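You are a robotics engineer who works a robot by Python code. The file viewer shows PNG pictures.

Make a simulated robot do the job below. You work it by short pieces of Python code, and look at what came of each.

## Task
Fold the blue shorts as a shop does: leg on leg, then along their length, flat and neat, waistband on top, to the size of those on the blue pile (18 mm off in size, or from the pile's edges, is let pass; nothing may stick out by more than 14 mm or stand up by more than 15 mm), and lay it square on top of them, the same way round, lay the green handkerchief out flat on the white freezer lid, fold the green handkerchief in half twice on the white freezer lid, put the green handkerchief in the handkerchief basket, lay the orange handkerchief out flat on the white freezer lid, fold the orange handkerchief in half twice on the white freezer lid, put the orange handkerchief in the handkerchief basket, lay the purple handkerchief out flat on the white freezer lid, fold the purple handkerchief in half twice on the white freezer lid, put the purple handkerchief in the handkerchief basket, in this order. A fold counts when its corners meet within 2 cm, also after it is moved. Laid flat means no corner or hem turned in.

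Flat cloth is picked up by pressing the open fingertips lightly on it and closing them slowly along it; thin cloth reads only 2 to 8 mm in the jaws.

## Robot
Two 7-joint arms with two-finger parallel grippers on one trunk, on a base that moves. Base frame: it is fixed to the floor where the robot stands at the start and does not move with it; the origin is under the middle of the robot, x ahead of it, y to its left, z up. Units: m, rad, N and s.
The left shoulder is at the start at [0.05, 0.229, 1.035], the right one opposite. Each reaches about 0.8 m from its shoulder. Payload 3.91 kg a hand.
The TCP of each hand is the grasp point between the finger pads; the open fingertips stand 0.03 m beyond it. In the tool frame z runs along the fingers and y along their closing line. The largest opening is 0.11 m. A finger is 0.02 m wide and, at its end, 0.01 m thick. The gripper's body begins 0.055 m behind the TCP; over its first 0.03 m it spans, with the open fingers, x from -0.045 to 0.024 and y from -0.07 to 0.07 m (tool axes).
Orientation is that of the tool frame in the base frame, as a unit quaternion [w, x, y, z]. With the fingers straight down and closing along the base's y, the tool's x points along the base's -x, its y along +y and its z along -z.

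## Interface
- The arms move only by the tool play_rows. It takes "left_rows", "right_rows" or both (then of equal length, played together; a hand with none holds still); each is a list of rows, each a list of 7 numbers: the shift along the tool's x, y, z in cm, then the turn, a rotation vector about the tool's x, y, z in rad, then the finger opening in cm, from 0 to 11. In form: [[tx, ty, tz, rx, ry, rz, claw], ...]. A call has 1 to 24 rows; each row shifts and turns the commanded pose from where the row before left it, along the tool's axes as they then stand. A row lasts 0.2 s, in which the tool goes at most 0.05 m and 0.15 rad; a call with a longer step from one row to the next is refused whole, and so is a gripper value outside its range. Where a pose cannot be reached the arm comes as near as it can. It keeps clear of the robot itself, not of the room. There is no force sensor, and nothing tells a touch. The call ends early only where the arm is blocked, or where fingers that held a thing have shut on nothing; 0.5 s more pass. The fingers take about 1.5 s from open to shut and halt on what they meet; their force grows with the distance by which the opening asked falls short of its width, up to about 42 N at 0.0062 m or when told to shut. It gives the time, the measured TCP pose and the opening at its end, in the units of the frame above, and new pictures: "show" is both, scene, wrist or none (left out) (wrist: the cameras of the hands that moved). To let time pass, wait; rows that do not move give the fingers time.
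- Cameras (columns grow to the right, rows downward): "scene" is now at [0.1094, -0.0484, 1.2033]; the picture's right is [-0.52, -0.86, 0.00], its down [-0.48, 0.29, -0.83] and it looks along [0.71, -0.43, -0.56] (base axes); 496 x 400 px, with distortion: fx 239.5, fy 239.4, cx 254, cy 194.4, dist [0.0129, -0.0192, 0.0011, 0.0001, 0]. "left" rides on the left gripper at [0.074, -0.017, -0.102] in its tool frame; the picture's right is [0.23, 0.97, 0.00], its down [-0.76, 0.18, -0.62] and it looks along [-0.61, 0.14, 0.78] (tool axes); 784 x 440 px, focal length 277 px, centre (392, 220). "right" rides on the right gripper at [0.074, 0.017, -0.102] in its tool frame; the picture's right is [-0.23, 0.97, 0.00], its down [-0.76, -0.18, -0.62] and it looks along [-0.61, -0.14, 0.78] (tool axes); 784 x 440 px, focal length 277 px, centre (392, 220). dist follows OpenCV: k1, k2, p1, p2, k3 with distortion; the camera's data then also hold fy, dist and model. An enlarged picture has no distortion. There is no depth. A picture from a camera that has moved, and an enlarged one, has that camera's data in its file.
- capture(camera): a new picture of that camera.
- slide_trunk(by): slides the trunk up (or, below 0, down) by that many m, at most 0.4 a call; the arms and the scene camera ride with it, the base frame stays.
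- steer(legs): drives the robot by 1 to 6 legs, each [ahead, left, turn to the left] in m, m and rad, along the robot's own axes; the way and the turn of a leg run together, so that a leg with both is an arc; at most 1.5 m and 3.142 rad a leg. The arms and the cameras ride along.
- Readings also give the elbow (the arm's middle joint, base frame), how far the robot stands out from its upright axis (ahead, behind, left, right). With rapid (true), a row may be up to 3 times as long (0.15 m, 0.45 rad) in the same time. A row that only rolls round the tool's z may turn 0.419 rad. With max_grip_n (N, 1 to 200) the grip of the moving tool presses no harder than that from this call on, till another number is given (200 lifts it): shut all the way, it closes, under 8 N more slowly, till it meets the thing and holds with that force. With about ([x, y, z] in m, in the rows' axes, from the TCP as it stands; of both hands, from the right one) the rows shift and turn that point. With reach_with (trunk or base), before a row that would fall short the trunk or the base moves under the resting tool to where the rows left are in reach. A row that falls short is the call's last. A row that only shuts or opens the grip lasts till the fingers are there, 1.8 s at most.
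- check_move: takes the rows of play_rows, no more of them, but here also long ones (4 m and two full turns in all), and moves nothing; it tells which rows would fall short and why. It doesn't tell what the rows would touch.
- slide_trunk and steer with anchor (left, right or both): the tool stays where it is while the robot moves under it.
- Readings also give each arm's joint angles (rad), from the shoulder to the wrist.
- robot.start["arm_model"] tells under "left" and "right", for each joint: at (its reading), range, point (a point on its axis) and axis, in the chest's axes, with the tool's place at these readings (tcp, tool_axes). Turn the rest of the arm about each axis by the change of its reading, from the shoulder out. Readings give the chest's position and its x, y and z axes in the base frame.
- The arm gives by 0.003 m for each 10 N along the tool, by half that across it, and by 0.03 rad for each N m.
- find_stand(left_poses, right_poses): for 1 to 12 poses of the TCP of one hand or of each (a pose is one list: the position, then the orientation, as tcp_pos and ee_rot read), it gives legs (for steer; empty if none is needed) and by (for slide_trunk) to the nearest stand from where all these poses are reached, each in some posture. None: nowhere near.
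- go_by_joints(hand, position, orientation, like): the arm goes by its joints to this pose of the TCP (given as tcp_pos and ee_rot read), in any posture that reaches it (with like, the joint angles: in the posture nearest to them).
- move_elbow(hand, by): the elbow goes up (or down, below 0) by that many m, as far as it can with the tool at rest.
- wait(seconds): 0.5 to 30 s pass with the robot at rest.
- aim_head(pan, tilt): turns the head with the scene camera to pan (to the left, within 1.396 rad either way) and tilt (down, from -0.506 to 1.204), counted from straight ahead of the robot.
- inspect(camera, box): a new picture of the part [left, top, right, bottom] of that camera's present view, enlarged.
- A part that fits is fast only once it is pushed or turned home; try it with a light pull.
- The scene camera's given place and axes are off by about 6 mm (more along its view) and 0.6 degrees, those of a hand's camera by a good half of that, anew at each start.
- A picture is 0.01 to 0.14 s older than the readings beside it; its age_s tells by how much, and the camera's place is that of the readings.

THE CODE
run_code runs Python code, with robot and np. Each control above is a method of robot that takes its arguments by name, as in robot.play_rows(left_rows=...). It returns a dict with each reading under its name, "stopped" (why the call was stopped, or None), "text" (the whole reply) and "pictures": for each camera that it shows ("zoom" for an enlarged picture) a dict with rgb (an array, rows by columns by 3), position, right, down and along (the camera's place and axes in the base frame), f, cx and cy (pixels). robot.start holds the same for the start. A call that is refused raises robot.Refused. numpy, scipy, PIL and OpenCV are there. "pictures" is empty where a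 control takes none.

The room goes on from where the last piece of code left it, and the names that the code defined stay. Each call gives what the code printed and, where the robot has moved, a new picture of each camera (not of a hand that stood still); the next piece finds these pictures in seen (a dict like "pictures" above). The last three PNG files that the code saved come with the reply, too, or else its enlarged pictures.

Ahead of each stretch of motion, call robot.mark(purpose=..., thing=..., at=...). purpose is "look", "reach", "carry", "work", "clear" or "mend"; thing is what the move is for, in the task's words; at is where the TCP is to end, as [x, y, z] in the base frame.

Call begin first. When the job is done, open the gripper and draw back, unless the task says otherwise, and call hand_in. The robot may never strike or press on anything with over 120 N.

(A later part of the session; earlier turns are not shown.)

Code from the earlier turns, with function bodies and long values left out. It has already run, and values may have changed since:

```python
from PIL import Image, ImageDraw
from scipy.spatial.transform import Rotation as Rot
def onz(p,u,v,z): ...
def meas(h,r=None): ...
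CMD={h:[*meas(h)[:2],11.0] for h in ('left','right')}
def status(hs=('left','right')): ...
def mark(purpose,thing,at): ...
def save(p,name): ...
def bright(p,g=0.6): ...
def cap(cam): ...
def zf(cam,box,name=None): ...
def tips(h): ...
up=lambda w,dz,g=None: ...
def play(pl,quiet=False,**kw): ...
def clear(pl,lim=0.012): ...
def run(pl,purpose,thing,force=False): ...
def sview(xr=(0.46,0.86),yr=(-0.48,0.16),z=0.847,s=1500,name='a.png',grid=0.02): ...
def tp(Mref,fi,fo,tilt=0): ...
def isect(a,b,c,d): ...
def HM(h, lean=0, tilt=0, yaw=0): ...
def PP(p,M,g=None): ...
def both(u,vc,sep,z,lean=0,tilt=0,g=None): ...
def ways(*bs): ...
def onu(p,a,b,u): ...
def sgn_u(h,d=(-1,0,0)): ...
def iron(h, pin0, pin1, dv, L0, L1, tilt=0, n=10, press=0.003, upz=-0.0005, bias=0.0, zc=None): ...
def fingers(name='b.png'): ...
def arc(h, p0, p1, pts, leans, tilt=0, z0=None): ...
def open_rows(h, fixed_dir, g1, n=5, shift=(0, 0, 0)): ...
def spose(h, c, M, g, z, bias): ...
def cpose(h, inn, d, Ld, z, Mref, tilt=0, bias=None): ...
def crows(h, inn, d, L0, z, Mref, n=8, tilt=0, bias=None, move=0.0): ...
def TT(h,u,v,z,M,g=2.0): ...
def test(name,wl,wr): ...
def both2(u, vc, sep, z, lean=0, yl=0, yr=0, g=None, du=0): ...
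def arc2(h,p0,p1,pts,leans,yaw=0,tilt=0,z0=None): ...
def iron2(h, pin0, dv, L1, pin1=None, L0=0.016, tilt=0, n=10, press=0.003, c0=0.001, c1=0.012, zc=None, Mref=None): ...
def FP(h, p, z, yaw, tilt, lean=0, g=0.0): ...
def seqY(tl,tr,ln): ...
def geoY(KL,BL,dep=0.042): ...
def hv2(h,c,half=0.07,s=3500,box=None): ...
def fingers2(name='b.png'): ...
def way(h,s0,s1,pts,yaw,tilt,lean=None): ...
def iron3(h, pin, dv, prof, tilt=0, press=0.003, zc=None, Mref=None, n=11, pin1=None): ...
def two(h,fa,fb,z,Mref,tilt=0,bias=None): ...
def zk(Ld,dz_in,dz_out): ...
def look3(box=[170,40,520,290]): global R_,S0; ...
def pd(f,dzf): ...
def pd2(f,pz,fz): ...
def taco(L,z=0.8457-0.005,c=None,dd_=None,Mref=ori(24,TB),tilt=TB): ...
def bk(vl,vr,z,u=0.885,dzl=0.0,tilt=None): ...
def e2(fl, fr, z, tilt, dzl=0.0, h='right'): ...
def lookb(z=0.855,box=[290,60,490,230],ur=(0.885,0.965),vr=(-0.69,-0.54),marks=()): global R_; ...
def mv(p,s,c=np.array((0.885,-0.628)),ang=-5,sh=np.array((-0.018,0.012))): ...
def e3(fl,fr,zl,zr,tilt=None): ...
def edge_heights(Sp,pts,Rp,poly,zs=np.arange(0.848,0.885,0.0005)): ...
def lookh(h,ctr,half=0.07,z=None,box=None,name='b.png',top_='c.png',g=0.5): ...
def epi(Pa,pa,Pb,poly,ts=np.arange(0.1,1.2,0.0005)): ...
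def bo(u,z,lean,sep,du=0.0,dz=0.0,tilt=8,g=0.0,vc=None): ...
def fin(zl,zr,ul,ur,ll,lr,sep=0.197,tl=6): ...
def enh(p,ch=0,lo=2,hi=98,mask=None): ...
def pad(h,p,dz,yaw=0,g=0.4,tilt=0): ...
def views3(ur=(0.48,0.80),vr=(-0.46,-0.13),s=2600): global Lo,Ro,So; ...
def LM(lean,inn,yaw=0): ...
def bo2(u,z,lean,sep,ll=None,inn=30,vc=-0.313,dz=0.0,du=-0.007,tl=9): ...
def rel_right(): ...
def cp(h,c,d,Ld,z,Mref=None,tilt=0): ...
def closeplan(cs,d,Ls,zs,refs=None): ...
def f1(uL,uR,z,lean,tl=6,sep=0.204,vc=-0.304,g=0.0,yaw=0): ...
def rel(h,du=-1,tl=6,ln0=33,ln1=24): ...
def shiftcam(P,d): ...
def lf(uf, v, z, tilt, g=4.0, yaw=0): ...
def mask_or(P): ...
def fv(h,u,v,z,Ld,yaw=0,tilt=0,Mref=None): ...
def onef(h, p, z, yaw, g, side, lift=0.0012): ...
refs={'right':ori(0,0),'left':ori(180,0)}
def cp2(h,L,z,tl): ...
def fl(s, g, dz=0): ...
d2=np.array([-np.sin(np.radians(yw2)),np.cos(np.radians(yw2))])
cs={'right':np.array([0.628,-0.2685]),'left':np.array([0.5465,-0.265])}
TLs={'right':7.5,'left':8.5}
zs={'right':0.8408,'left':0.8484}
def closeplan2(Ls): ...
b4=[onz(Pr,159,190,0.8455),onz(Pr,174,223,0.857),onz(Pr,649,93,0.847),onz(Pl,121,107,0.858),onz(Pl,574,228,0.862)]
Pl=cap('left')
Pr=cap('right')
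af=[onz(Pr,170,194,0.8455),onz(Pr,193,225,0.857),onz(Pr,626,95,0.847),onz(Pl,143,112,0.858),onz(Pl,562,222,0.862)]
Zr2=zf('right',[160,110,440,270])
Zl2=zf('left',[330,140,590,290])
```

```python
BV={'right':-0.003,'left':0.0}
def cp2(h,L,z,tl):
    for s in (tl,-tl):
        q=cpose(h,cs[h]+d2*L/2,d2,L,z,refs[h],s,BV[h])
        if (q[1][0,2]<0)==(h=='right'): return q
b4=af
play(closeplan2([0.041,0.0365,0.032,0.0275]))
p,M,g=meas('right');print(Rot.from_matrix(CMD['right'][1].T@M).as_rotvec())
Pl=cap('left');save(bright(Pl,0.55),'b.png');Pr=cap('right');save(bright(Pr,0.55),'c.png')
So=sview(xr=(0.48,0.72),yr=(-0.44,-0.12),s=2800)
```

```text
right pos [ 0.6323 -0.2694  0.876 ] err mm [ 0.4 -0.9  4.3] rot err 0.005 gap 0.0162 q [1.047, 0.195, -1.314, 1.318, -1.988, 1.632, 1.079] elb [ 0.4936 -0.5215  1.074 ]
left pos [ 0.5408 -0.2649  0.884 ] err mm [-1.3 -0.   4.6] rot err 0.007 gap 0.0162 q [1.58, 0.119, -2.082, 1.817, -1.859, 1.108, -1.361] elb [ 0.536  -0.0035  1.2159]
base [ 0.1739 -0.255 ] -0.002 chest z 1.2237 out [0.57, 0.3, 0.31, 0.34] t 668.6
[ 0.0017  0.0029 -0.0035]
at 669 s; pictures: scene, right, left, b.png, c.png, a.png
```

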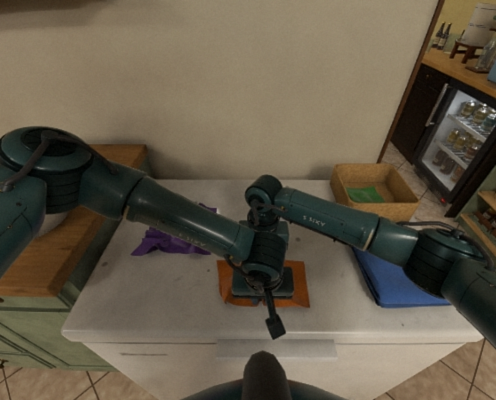

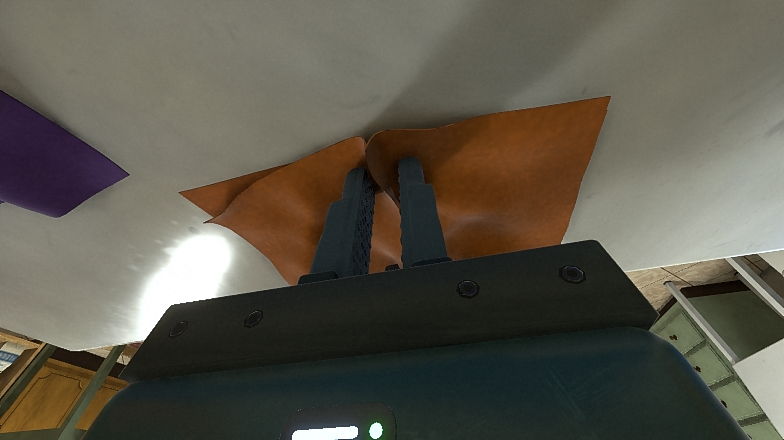

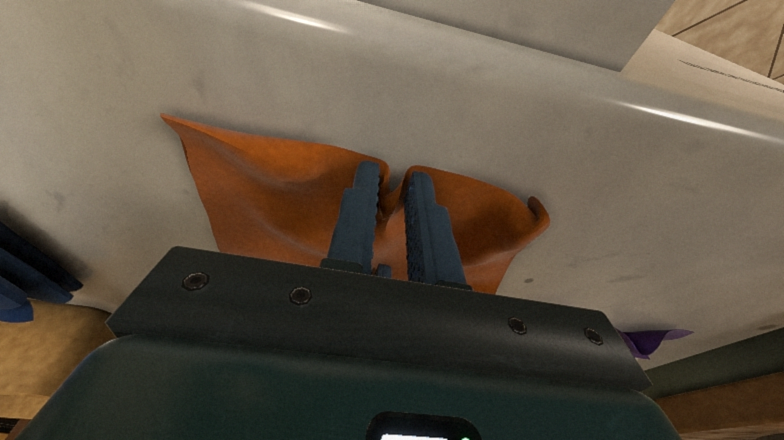

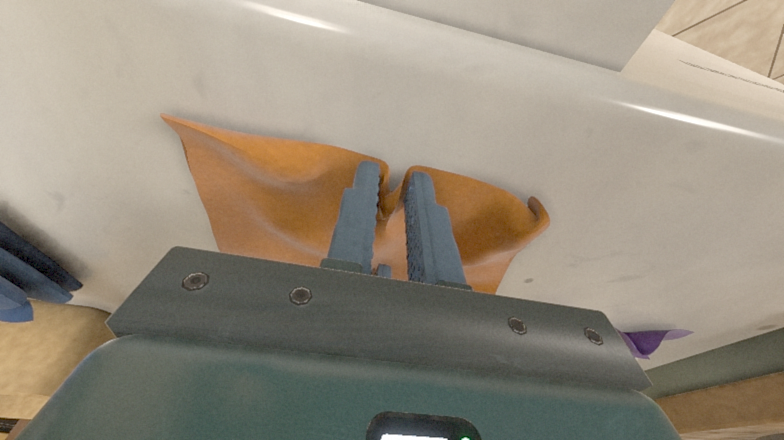

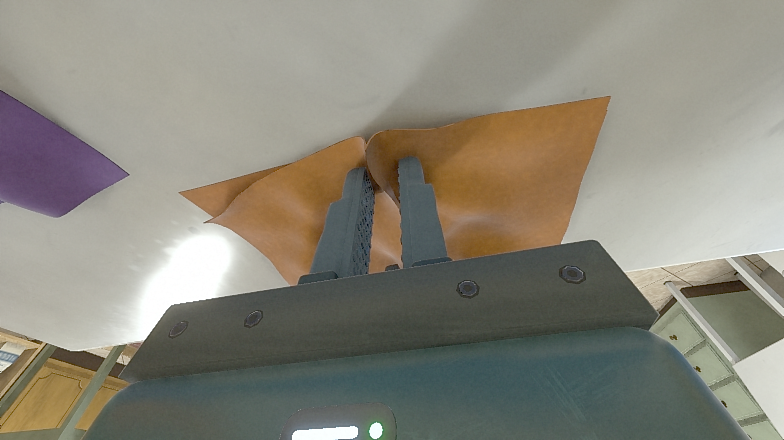

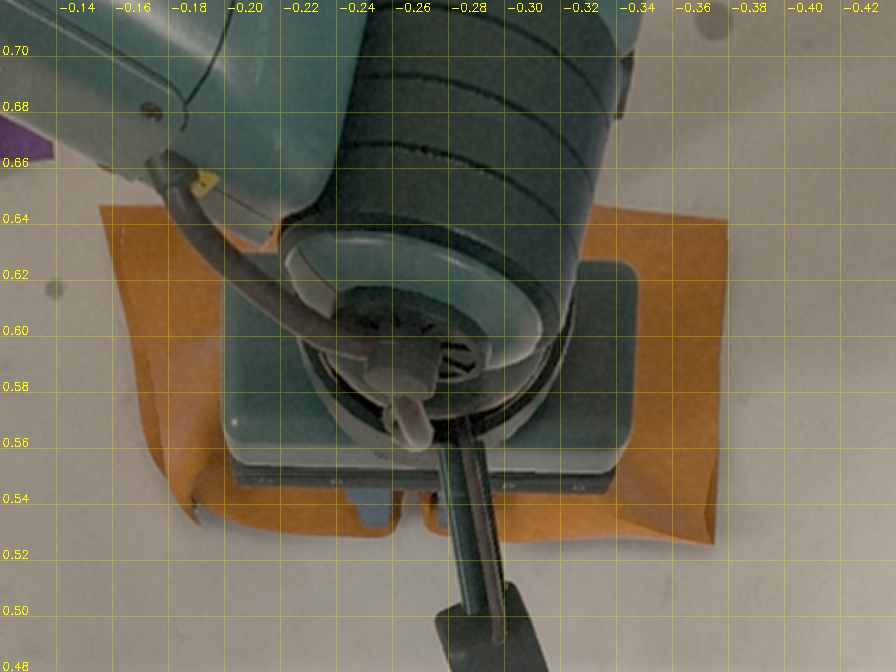

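```python
play(closeplan2([0.0235,0.0195,0.0155,0.01,0.01]))
Pl=cap('left');Pr=cap('right')
Zr2=zf('right',[170,80,620,280]);save(bright(Zr2,0.45),'c.png')
Zl2=zf('left',[170,100,560,290]);save(bright(Zl2,0.45),'b.png')
So=sview(xr=(0.48,0.72),yr=(-0.44,-0.12),s=2800)
```

```text
right pos [ 0.6324 -0.2685  0.8761] err mm [0.5 0.  4.4] rot err 0.006 gap 0.002 q [1.051, 0.19, -1.316, 1.311, -1.988, 1.635, 1.075] elb [ 0.4941 -0.5202  1.075 ]
left pos [ 0.5412 -0.2648  0.884 ] err mm [-0.9  0.1  4.6] rot err 0.004 gap 0.002 q [1.578, 0.122, -2.082, 1.819, -1.862, 1.105, -1.365] elb [ 0.5357 -0.0026  1.216 ]
base [ 0.1739 -0.255 ] -0.002 chest z 1.2237 out [0.57, 0.3, 0.31, 0.34] t 670.6
at 671 s; pictures: scene, right, left, c.png, b.png, a.png
```

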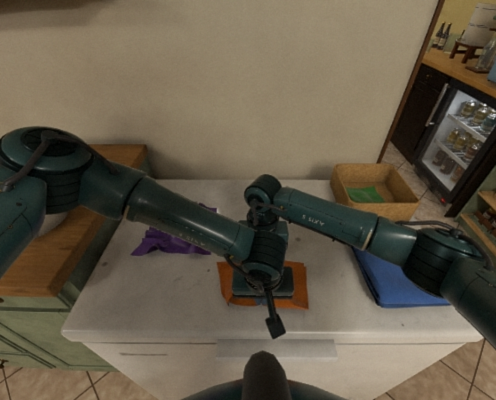

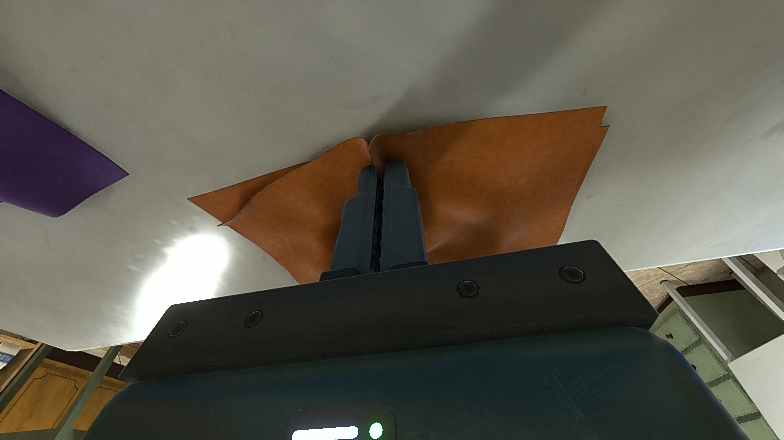

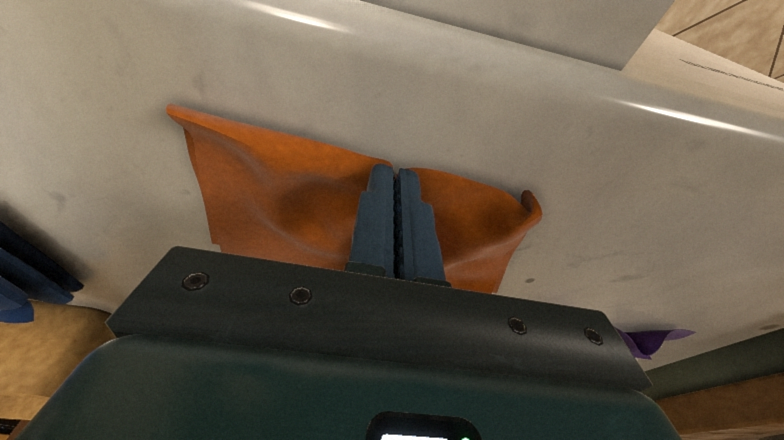

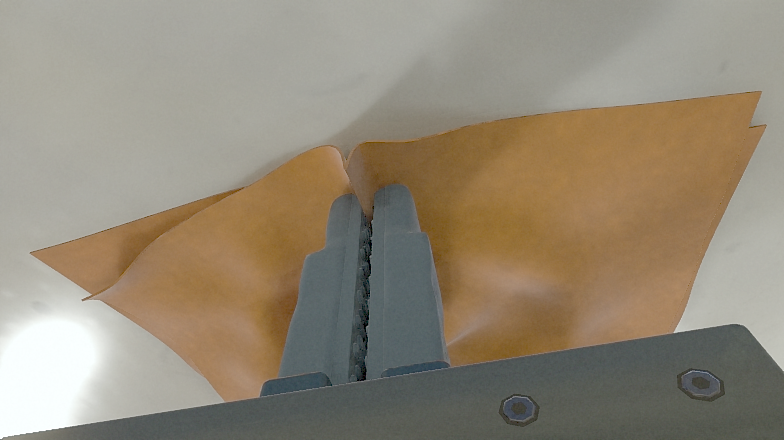

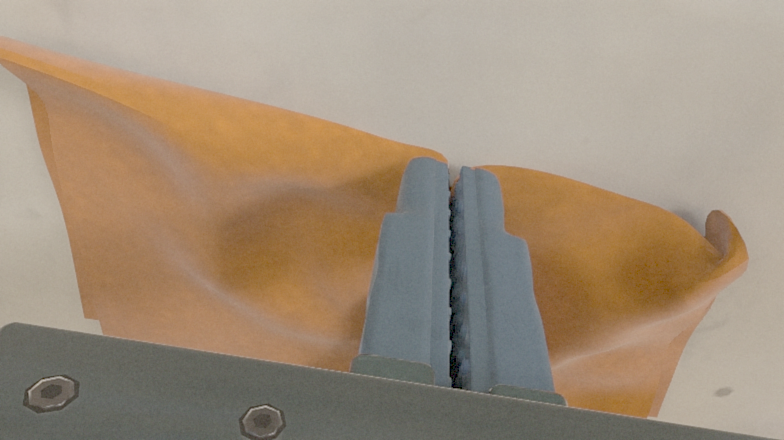

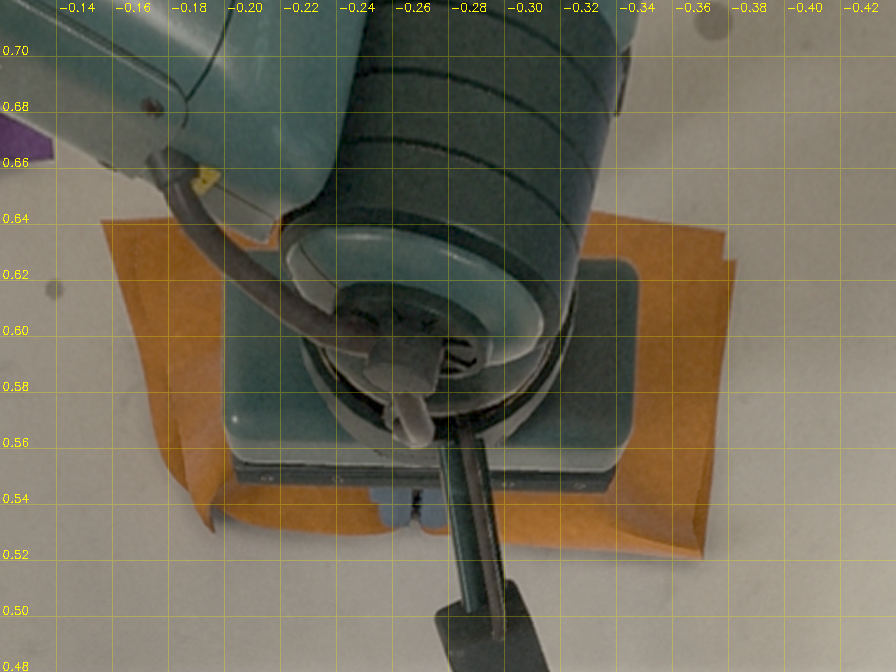

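```python
def cp3(h,a,b,z):
    # left finger a to the left of the centre, right finger b to the right of it
    L=a+b;c0=cs[h].copy();cs[h]=c0+d2*(a-b)/2;q=cp2(h,max(L,0.012),z,TLs[h]);cs[h]=c0;return (q[0],q[1],(L-0.01)*100)
BV['right']=0.001
ab=[(0.006,0.011),(0.006,0.016),(0.006,0.021),(0.006,0.026),(0.0105,0.026),(0.015,0.026),(0.0195,0.026),(0.0245,0.026)]
mark('mend','orange handkerchief',CMD['right'][0])
play({h:[cp3(h,a,b,zs[h]) for a,b in ab] for h in cs})
Pl=cap('left');Pr=cap('right')
Zr2=zf('right',[150,80,660,280]);save(bright(Zr2,0.45),'c.png')
Zl2=zf('left',[120,90,590,290]);save(bright(Zl2,0.45),'b.png')
So=sview(xr=(0.48,0.72),yr=(-0.44,-0.12),s=2800)
```

```text
right pos [ 0.6325 -0.2713  0.8761] err mm [ 0.6 -1.9  4.4] rot err 0.01 gap 0.0403 q [1.047, 0.202, -1.316, 1.328, -1.991, 1.63, 1.084] elb [ 0.4933 -0.5237  1.074 ]
left pos [ 0.5397 -0.2666  0.884 ] err mm [-2.4 -0.9  4.6] rot err 0.008 gap 0.04 q [1.578, 0.12, -2.08, 1.824, -1.869, 1.103, -1.36] elb [ 0.5361 -0.0033  1.2162]
base [ 0.1739 -0.2551] -0.003 chest z 1.2237 out [0.57, 0.3, 0.31, 0.34] t 672.7
at 673 s; pictures: scene, right, left, c.png, b.png, a.png
```

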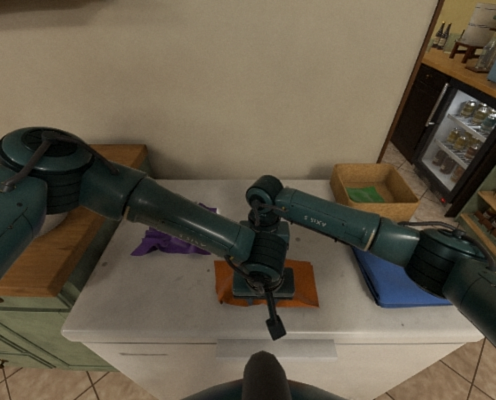

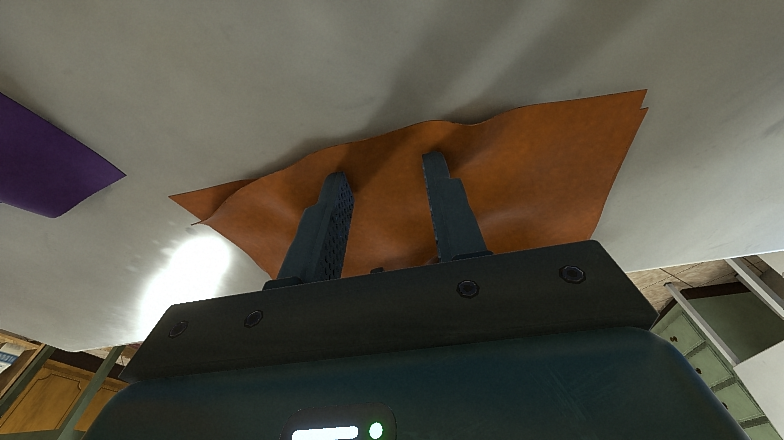

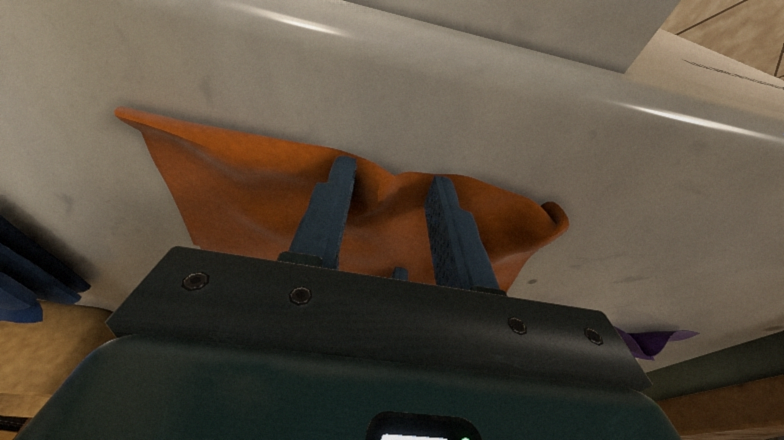

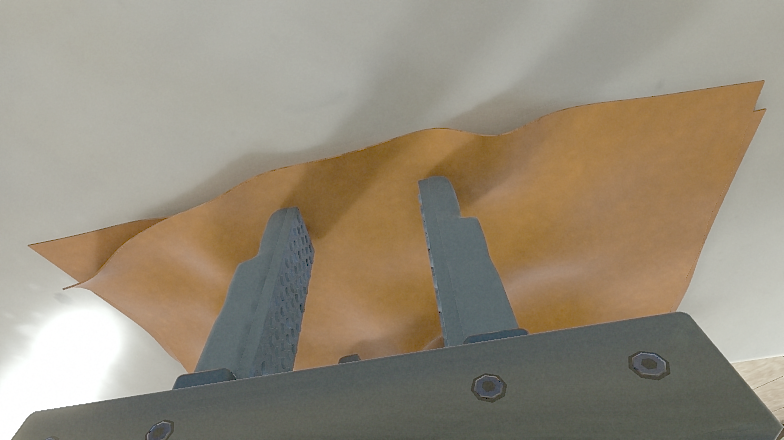

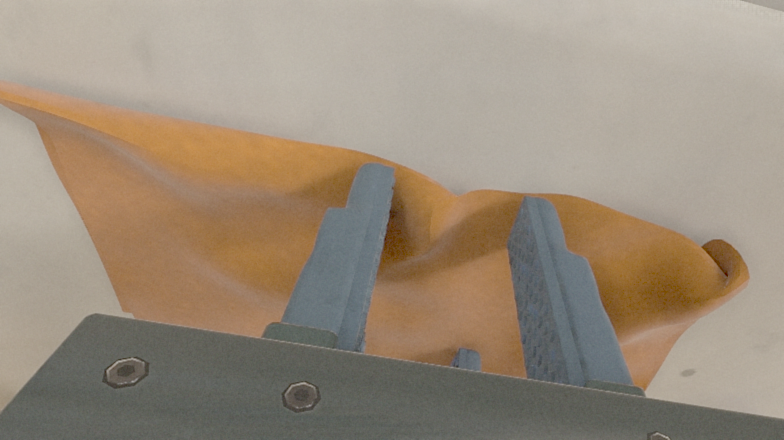

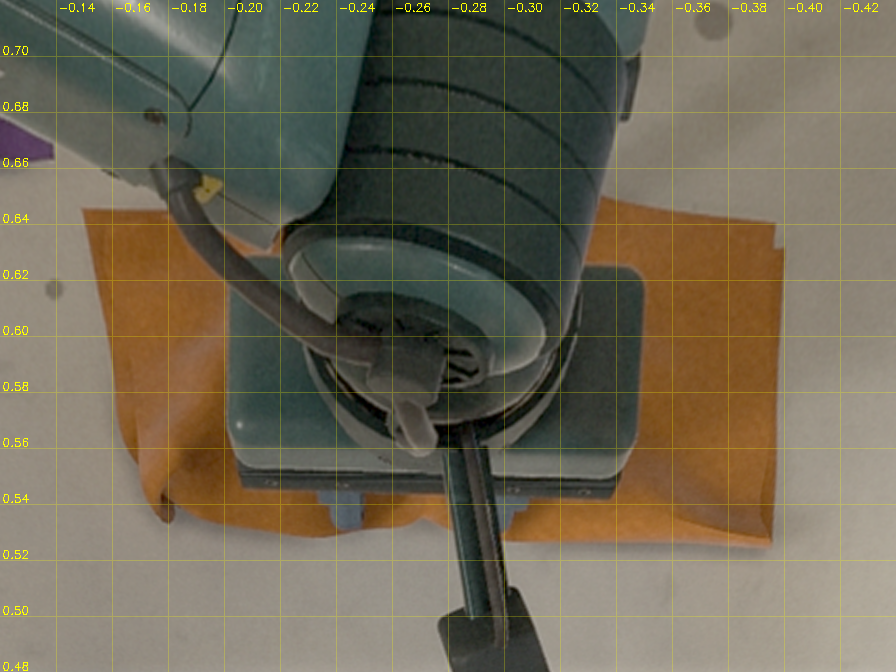

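```python
Za=zf('right',[600,75,670,160]);save(bright(Za,0.45),'c.png');Image.fromarray(enh(Za)).save('b.png')
print('far corner',onz(Zr2,764,81,0.847),'other',onz(Zr2,766,110,0.846),'NL',onz(Zr2,28,245,0.8455),'FL',onz(Zr2,63,289,0.857))
Zs=zf('scene',[295,250,335,312]);save(bright(Zs,0.5),'a.png')
```

```text
far corner [ 0.645  -0.3917  0.847 ] other [ 0.6347 -0.3965  0.846 ] NL [ 0.6497 -0.1488  0.8455] FL [ 0.6354 -0.1576  0.857 ]
at 673 s; pictures: c.png, b.png, a.png
```

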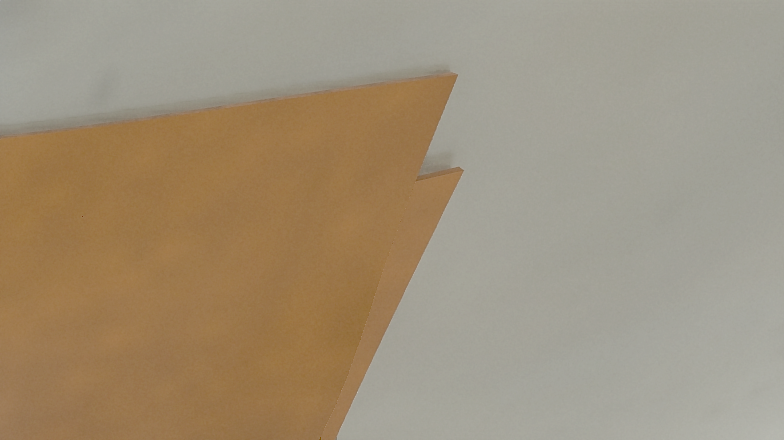

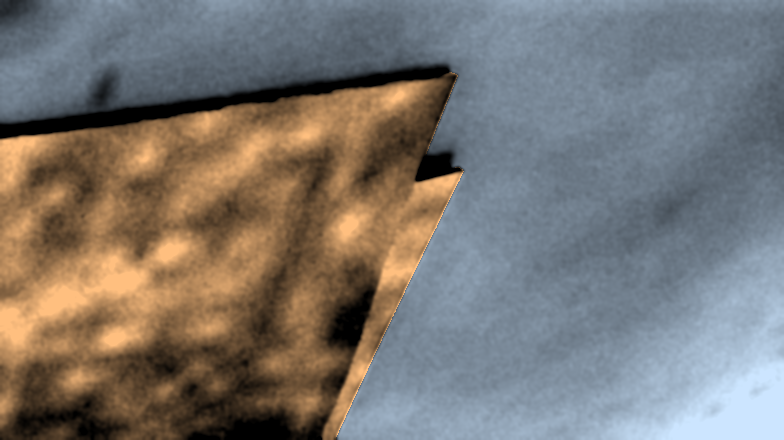

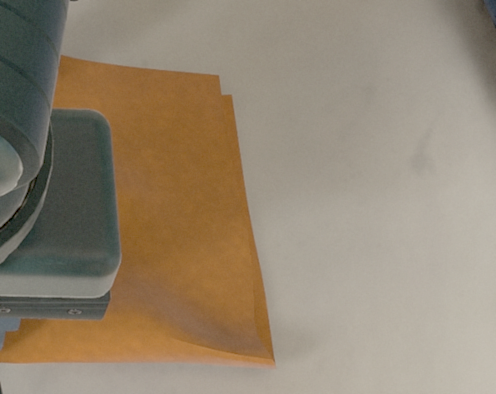

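```python
L0=tuple(CMD['left']);R0=tuple(CMD['right'])
cs={'right':np.array([0.6265,-0.2758]),'left':np.array([0.5455,-0.268])};BV['right']=-0.001;TLs={'right':7,'left':9.5}
wr=cp2('right',0.06,zs['right'],TLs['right']);wl=cp2('left',0.06,zs['left'],TLs['left'])
pl={'right':[up(R0,0.011),up(wr,0.012),up(wr,0.005),wr],'left':[up(L0,0.011),up(wl,0.012),up(wl,0.005),wl]}
run(pl,'reach','orange handkerchief')
Pl0=cap('left');Pr0=cap('right');save(bright(Pr0,0.55),'c.png');save(bright(Pl0,0.55),'b.png')
So=sview(xr=(0.48,0.72),yr=(-0.44,-0.12),s=2800)
```

```text
ok 4 {'hands': 0.006}
right pos [ 0.6306 -0.2768  0.8761] err mm [ 0.5 -1.   4.4] rot err 0.005 gap 0.0505 q [1.044, 0.223, -1.318, 1.353, -1.993, 1.628, 1.086] elb [ 0.4925 -0.5303  1.0739]
left pos [ 0.539  -0.2673  0.884 ] err mm [-1.6  0.5  4.5] rot err 0.004 gap 0.0502 q [1.576, 0.115, -2.082, 1.827, -1.885, 1.11, -1.339] elb [ 0.5364 -0.0044  1.2161]
base [ 0.1739 -0.255 ] -0.002 chest z 1.2241 out [0.57, 0.3, 0.31, 0.35] t 674.0
at 674 s; pictures: scene, right, left, c.png, b.png, a.png
```

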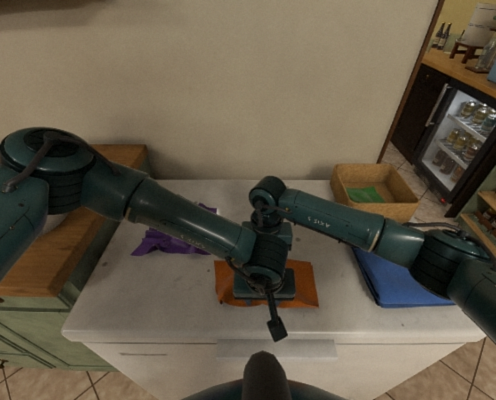

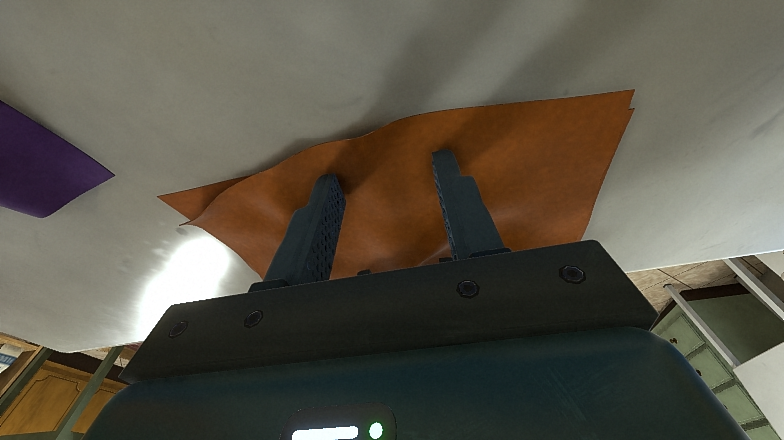

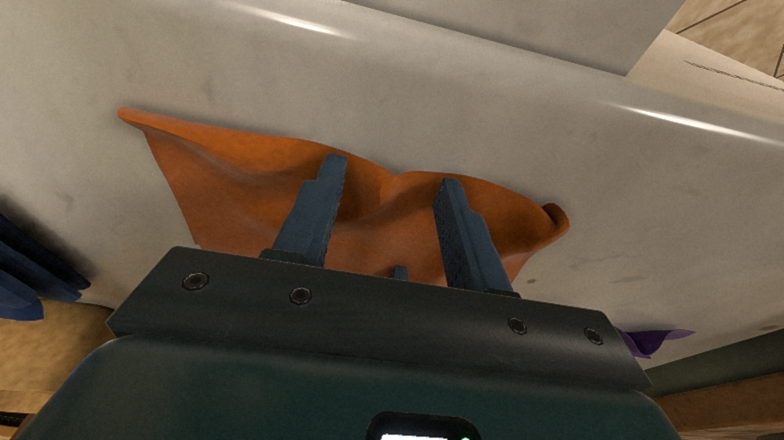

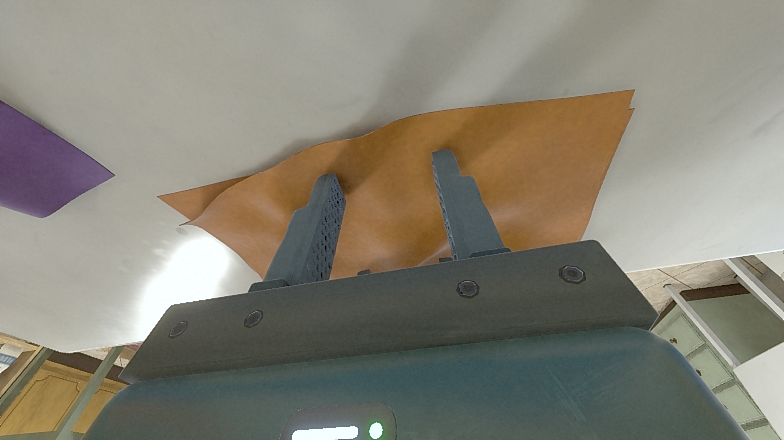

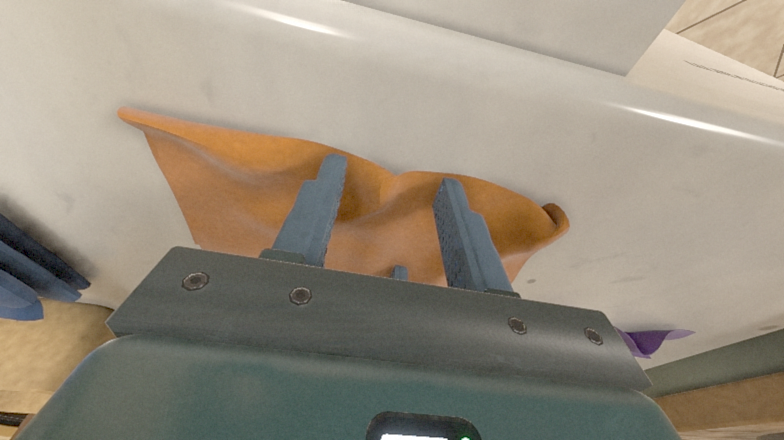

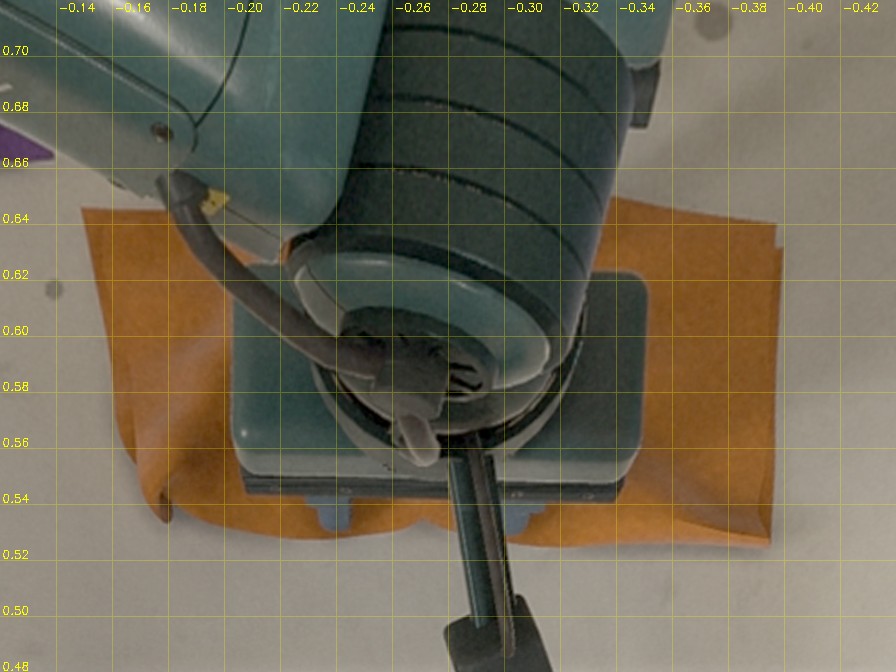

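```python
import inspect as _ins
status()
print(cs, d2, zs, TLs, BV)
```

```text
left pos [ 0.539  -0.2673  0.884 ] err mm [-1.6  0.5  4.5] rot err 0.004 gap 0.0502 q [1.576, 0.115, -2.082, 1.827, -1.885, 1.11, -1.339] elb [ 0.5364 -0.0044  1.2161]
right pos [ 0.6306 -0.2768  0.8761] err mm [ 0.5 -1.   4.4] rot err 0.005 gap 0.0505 q [1.044, 0.223, -1.318, 1.353, -1.993, 1.628, 1.086] elb [ 0.4925 -0.5303  1.0739]
base [ 0.1739 -0.255 ] -0.002 chest z 1.2241 out [0.57, 0.3, 0.31, 0.35] t 674.0
{'right': array([ 0.6265, -0.2758]), 'left': array([ 0.5455, -0.268 ])} [0.0262 0.9997] {'right': 0.8408, 'left': 0.8484} {'right': 7, 'left': 9.5} {'right': -0.001, 'left': 0.0}
at 674 s; pictures: none, as the robot has not moved
```

```python
Pr=cap('right');Pl=cap('left')
Image.fromarray(np.vstack([bright(Pr,0.6)['rgb'],bright(Pl,0.6)['rgb']])).save('a.png')
fingers2('b.png')
p=sview((0.48,0.72),(-0.45,-0.10),s=2400,name='c.png')
for h in cs: print(h,tips(h))
```

```text
right (array([ 0.6279, -0.2466,  0.8463]), array([ 0.6264, -0.307 ,  0.8463]))
left (array([ 0.543 , -0.2975,  0.8544]), array([ 0.5447, -0.2373,  0.8544]))
at 674 s; pictures: a.png, b.png, c.png
```

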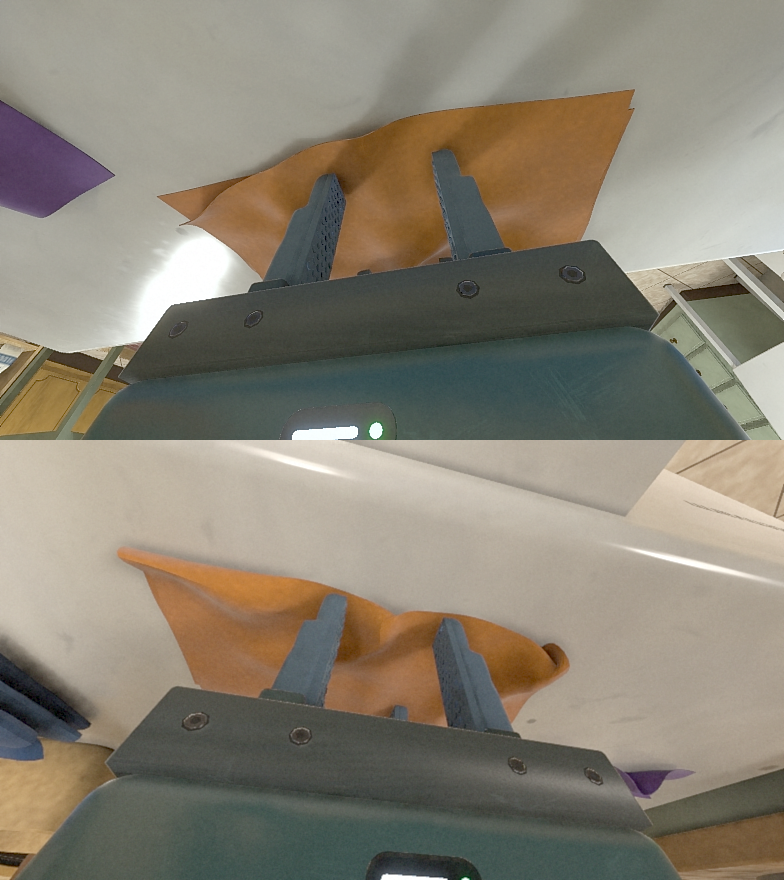

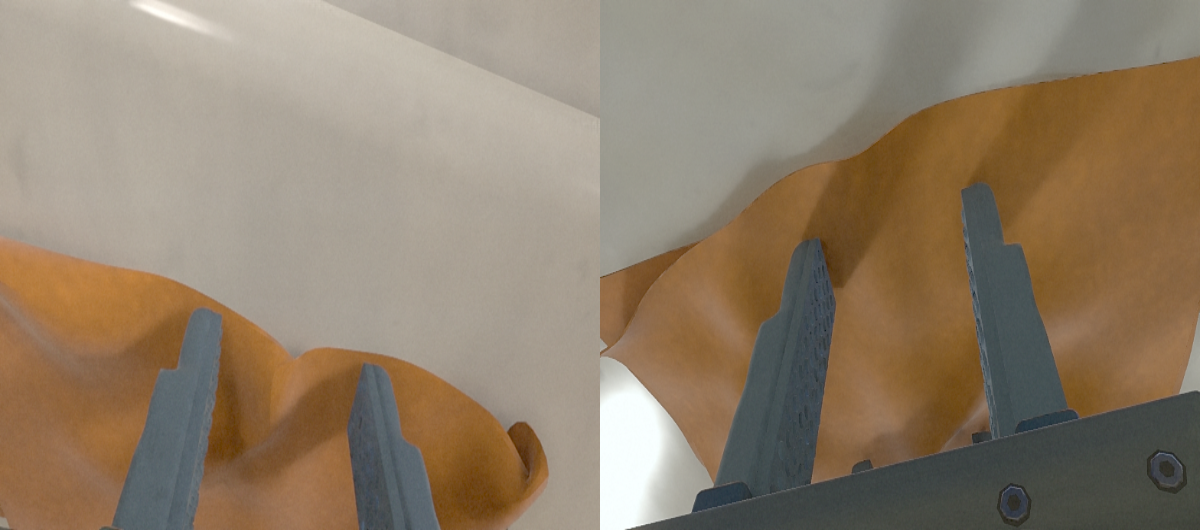

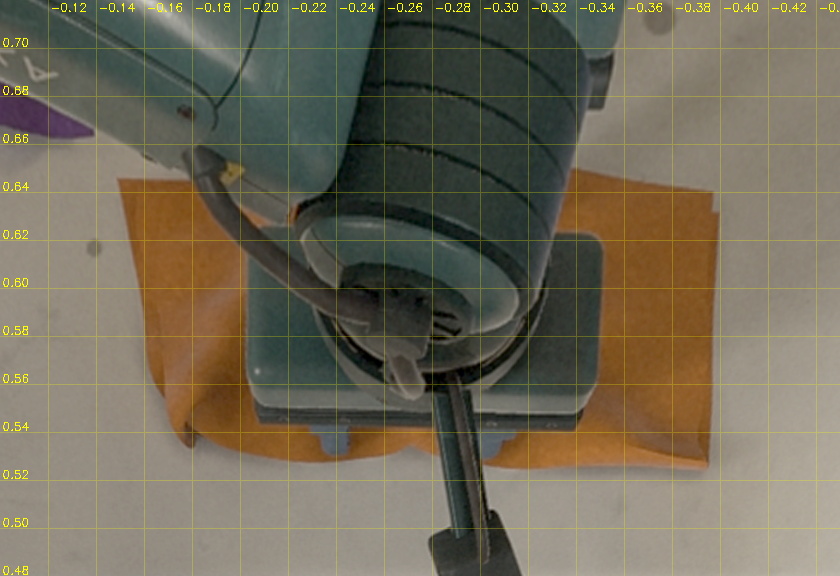

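```python
mark('work','orange handkerchief (second fold)',CMD['right'][0])
pl=closeplan2([0.055,0.05,0.045,0.04,0.035,0.03])
print(clear(pl))
play(pl)
Pr1=cap('right');Pl1=cap('left')
Image.fromarray(np.vstack([bright(Pr1,0.6)['rgb'],bright(Pl1,0.6)['rgb']])).save('a.png')
fingers2('b.png')
p=sview((0.48,0.72),(-0.45,-0.10),s=2400,name='c.png')
for h in cs: print(h,tips(h))
```

```text
{'hands': 0.008}
right pos [ 0.631  -0.2762  0.876 ] err mm [ 0.9 -0.3  4.3] rot err 0.005 gap 0.0186 q [1.045, 0.22, -1.319, 1.349, -1.991, 1.628, 1.084] elb [ 0.492  -0.5293  1.0738]
left pos [ 0.5388 -0.267   0.884 ] err mm [-1.8  0.9  4.5] rot err 0.005 gap 0.0186 q [1.578, 0.117, -2.082, 1.831, -1.89, 1.107, -1.339] elb [ 0.5364 -0.0044  1.2161]
base [ 0.1739 -0.255 ] -0.002 chest z 1.2237 out [0.57, 0.3, 0.31, 0.34] t 676.9
right (array([ 0.6278, -0.2619,  0.8462]), array([ 0.6272, -0.2905,  0.8463]))
left (array([ 0.5433, -0.2814,  0.8544]), array([ 0.5442, -0.2528,  0.8544]))
at 677 s; pictures: scene, right, left, a.png, b.png, c.png
```

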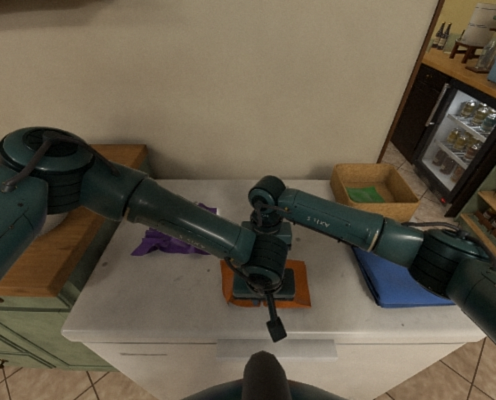

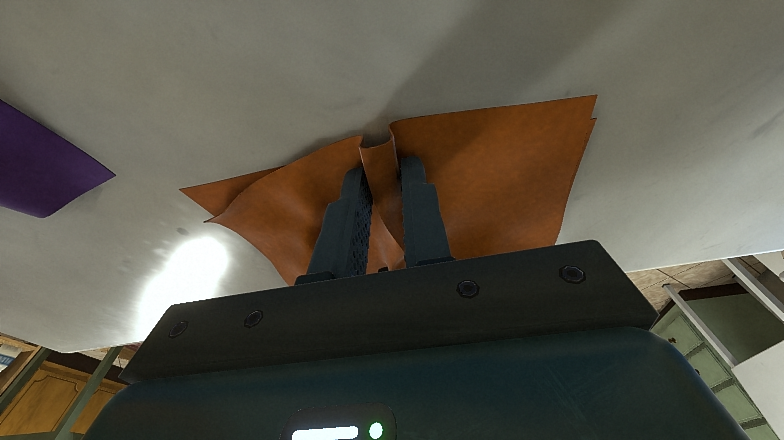

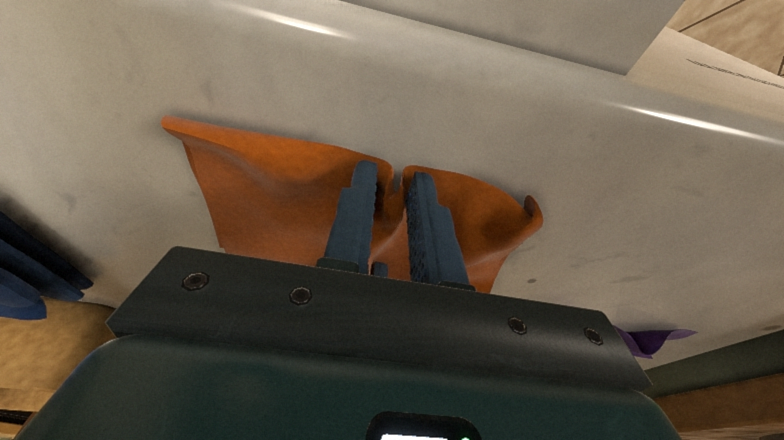

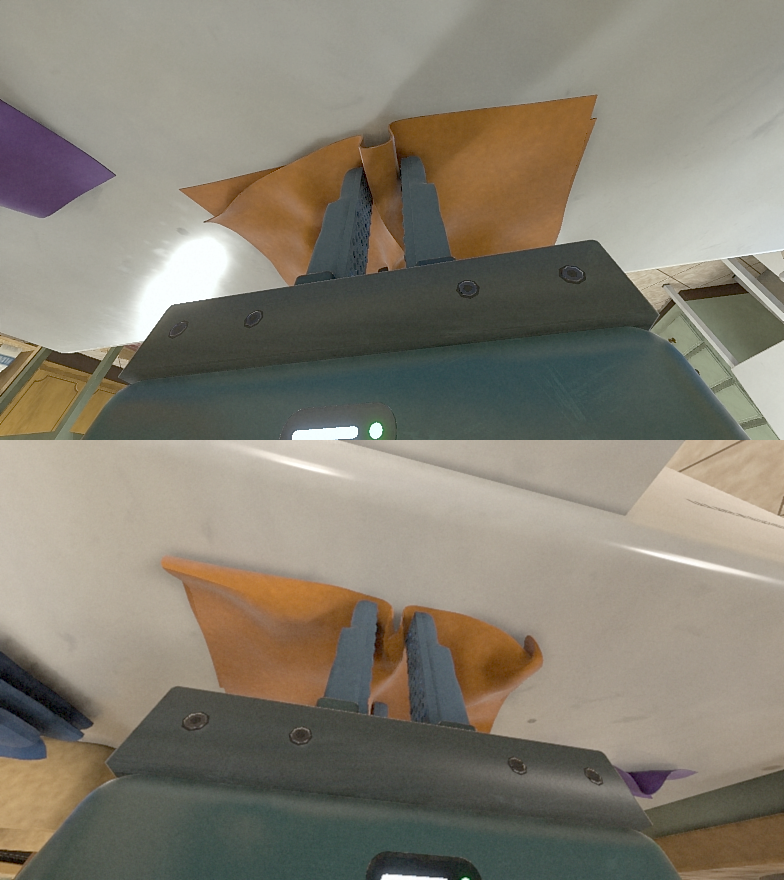

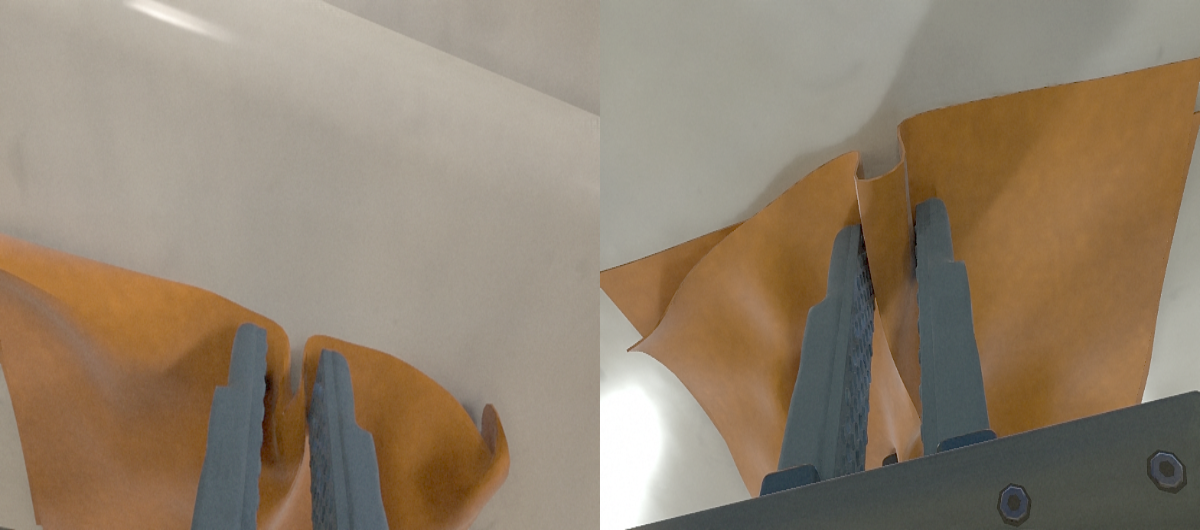

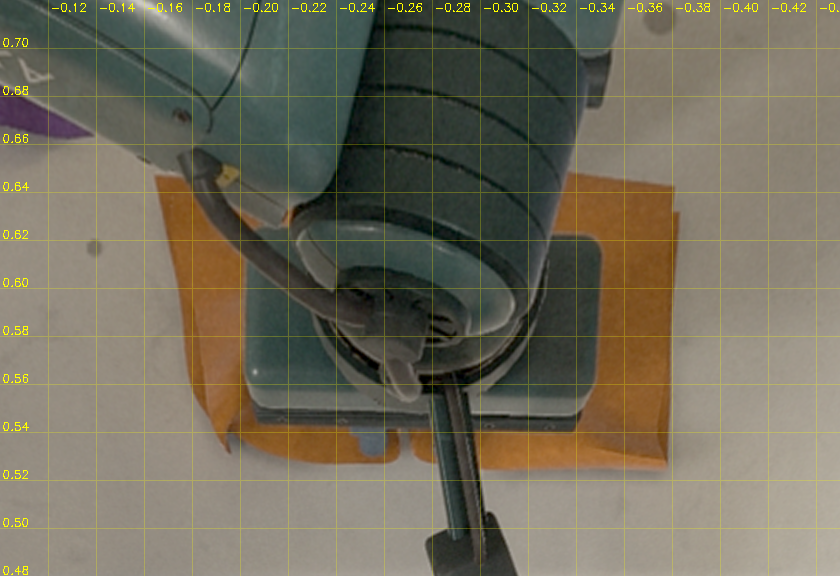

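```python
def cl3(Ls,dzs):
    return {h:[(lambda q:(q[0],q[1],max(0,(L-0.01)*100)))(cp2(h,max(L,0.012),zs[h]+dz,TLs[h])) for L,dz in zip(Ls,dzs)] for h in cs}
pl=cl3([0.030,0.026,0.022,0.018,0.014,0.010,0.010],[0.003,0.0052,0.0058,0.0058,0.0058,0.0058,0.0058])
print(clear(pl))
play(pl)
Pr2=cap('right');Pl2=cap('left')
Image.fromarray(np.vstack([bright(Pr2,0.6)['rgb'],bright(Pl2,0.6)['rgb']])).save('a.png')
fingers2('b.png')
p=sview((0.48,0.72),(-0.45,-0.10),s=2400,name='c.png')
for h in cs: print(h,tips(h))
```

```text
{'hands': 0.008}
STOPPED stopped in row 5 (right hand): the held thing left the tool; the commanded pose is now the measured one clock: 678.9
left_tcp_pos: [0.4206, -0.4304, 0.8866]
left_ee_rot: [0.083, 0.182, 0.98, -0.011]
left_finger_gap: 0.0041
left_joint angles: [1.583, 0.112, -2.079, 1.834, -1.881, 1.119, -1.335]
left_elbow: [0.5042, -0.182, 1.2179]
right_tcp_pos: [0.5038, -0.4693, 0.8789]
right_ee_rot: [-0.01, 0.982, -0.178, -0.059]
right_finger_gap: 0.0041
right_joint angles: [1.049, 0.227, -1.316, 1.363, -1.988, 1.634, 1.091]
right_elbow: [0.2899, -0.6639, 1.075]
left joints allow a turn about the tool's z of: [1.745, -5.061]
right joints allow a turn about the tool's z of: [2.269, -4.014]
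trunk travel left (down, up): [-0.444, 0.059]
robot x, y, heading: [0.0801, -0.2981, -0.338]
stands out: [0.57, 0.3, 0.31, 0.35]
chest position: [0.0828, -0.2943, 1.2237]
chest axes: [[0.943, -0.3329, 0.0002], [0.3329, 0.943, 0.0], [-0.0001, 0.0001, 1.0]]
head pan, tilt: [-0.002, 0.719]
stopped in row 5 (right hand): the held thing left the tool; the commanded pose is now the measured one
right (array([ 0.6269, -0.2699,  0.8491]), array([ 0.6266, -0.284 ,  0.8491]))
left (array([ 0.5438, -0.2746,  0.857 ]), array([ 0.5442, -0.2605,  0.8571]))
at 679 s; pictures: scene, right, left, a.png, b.png, c.png
```

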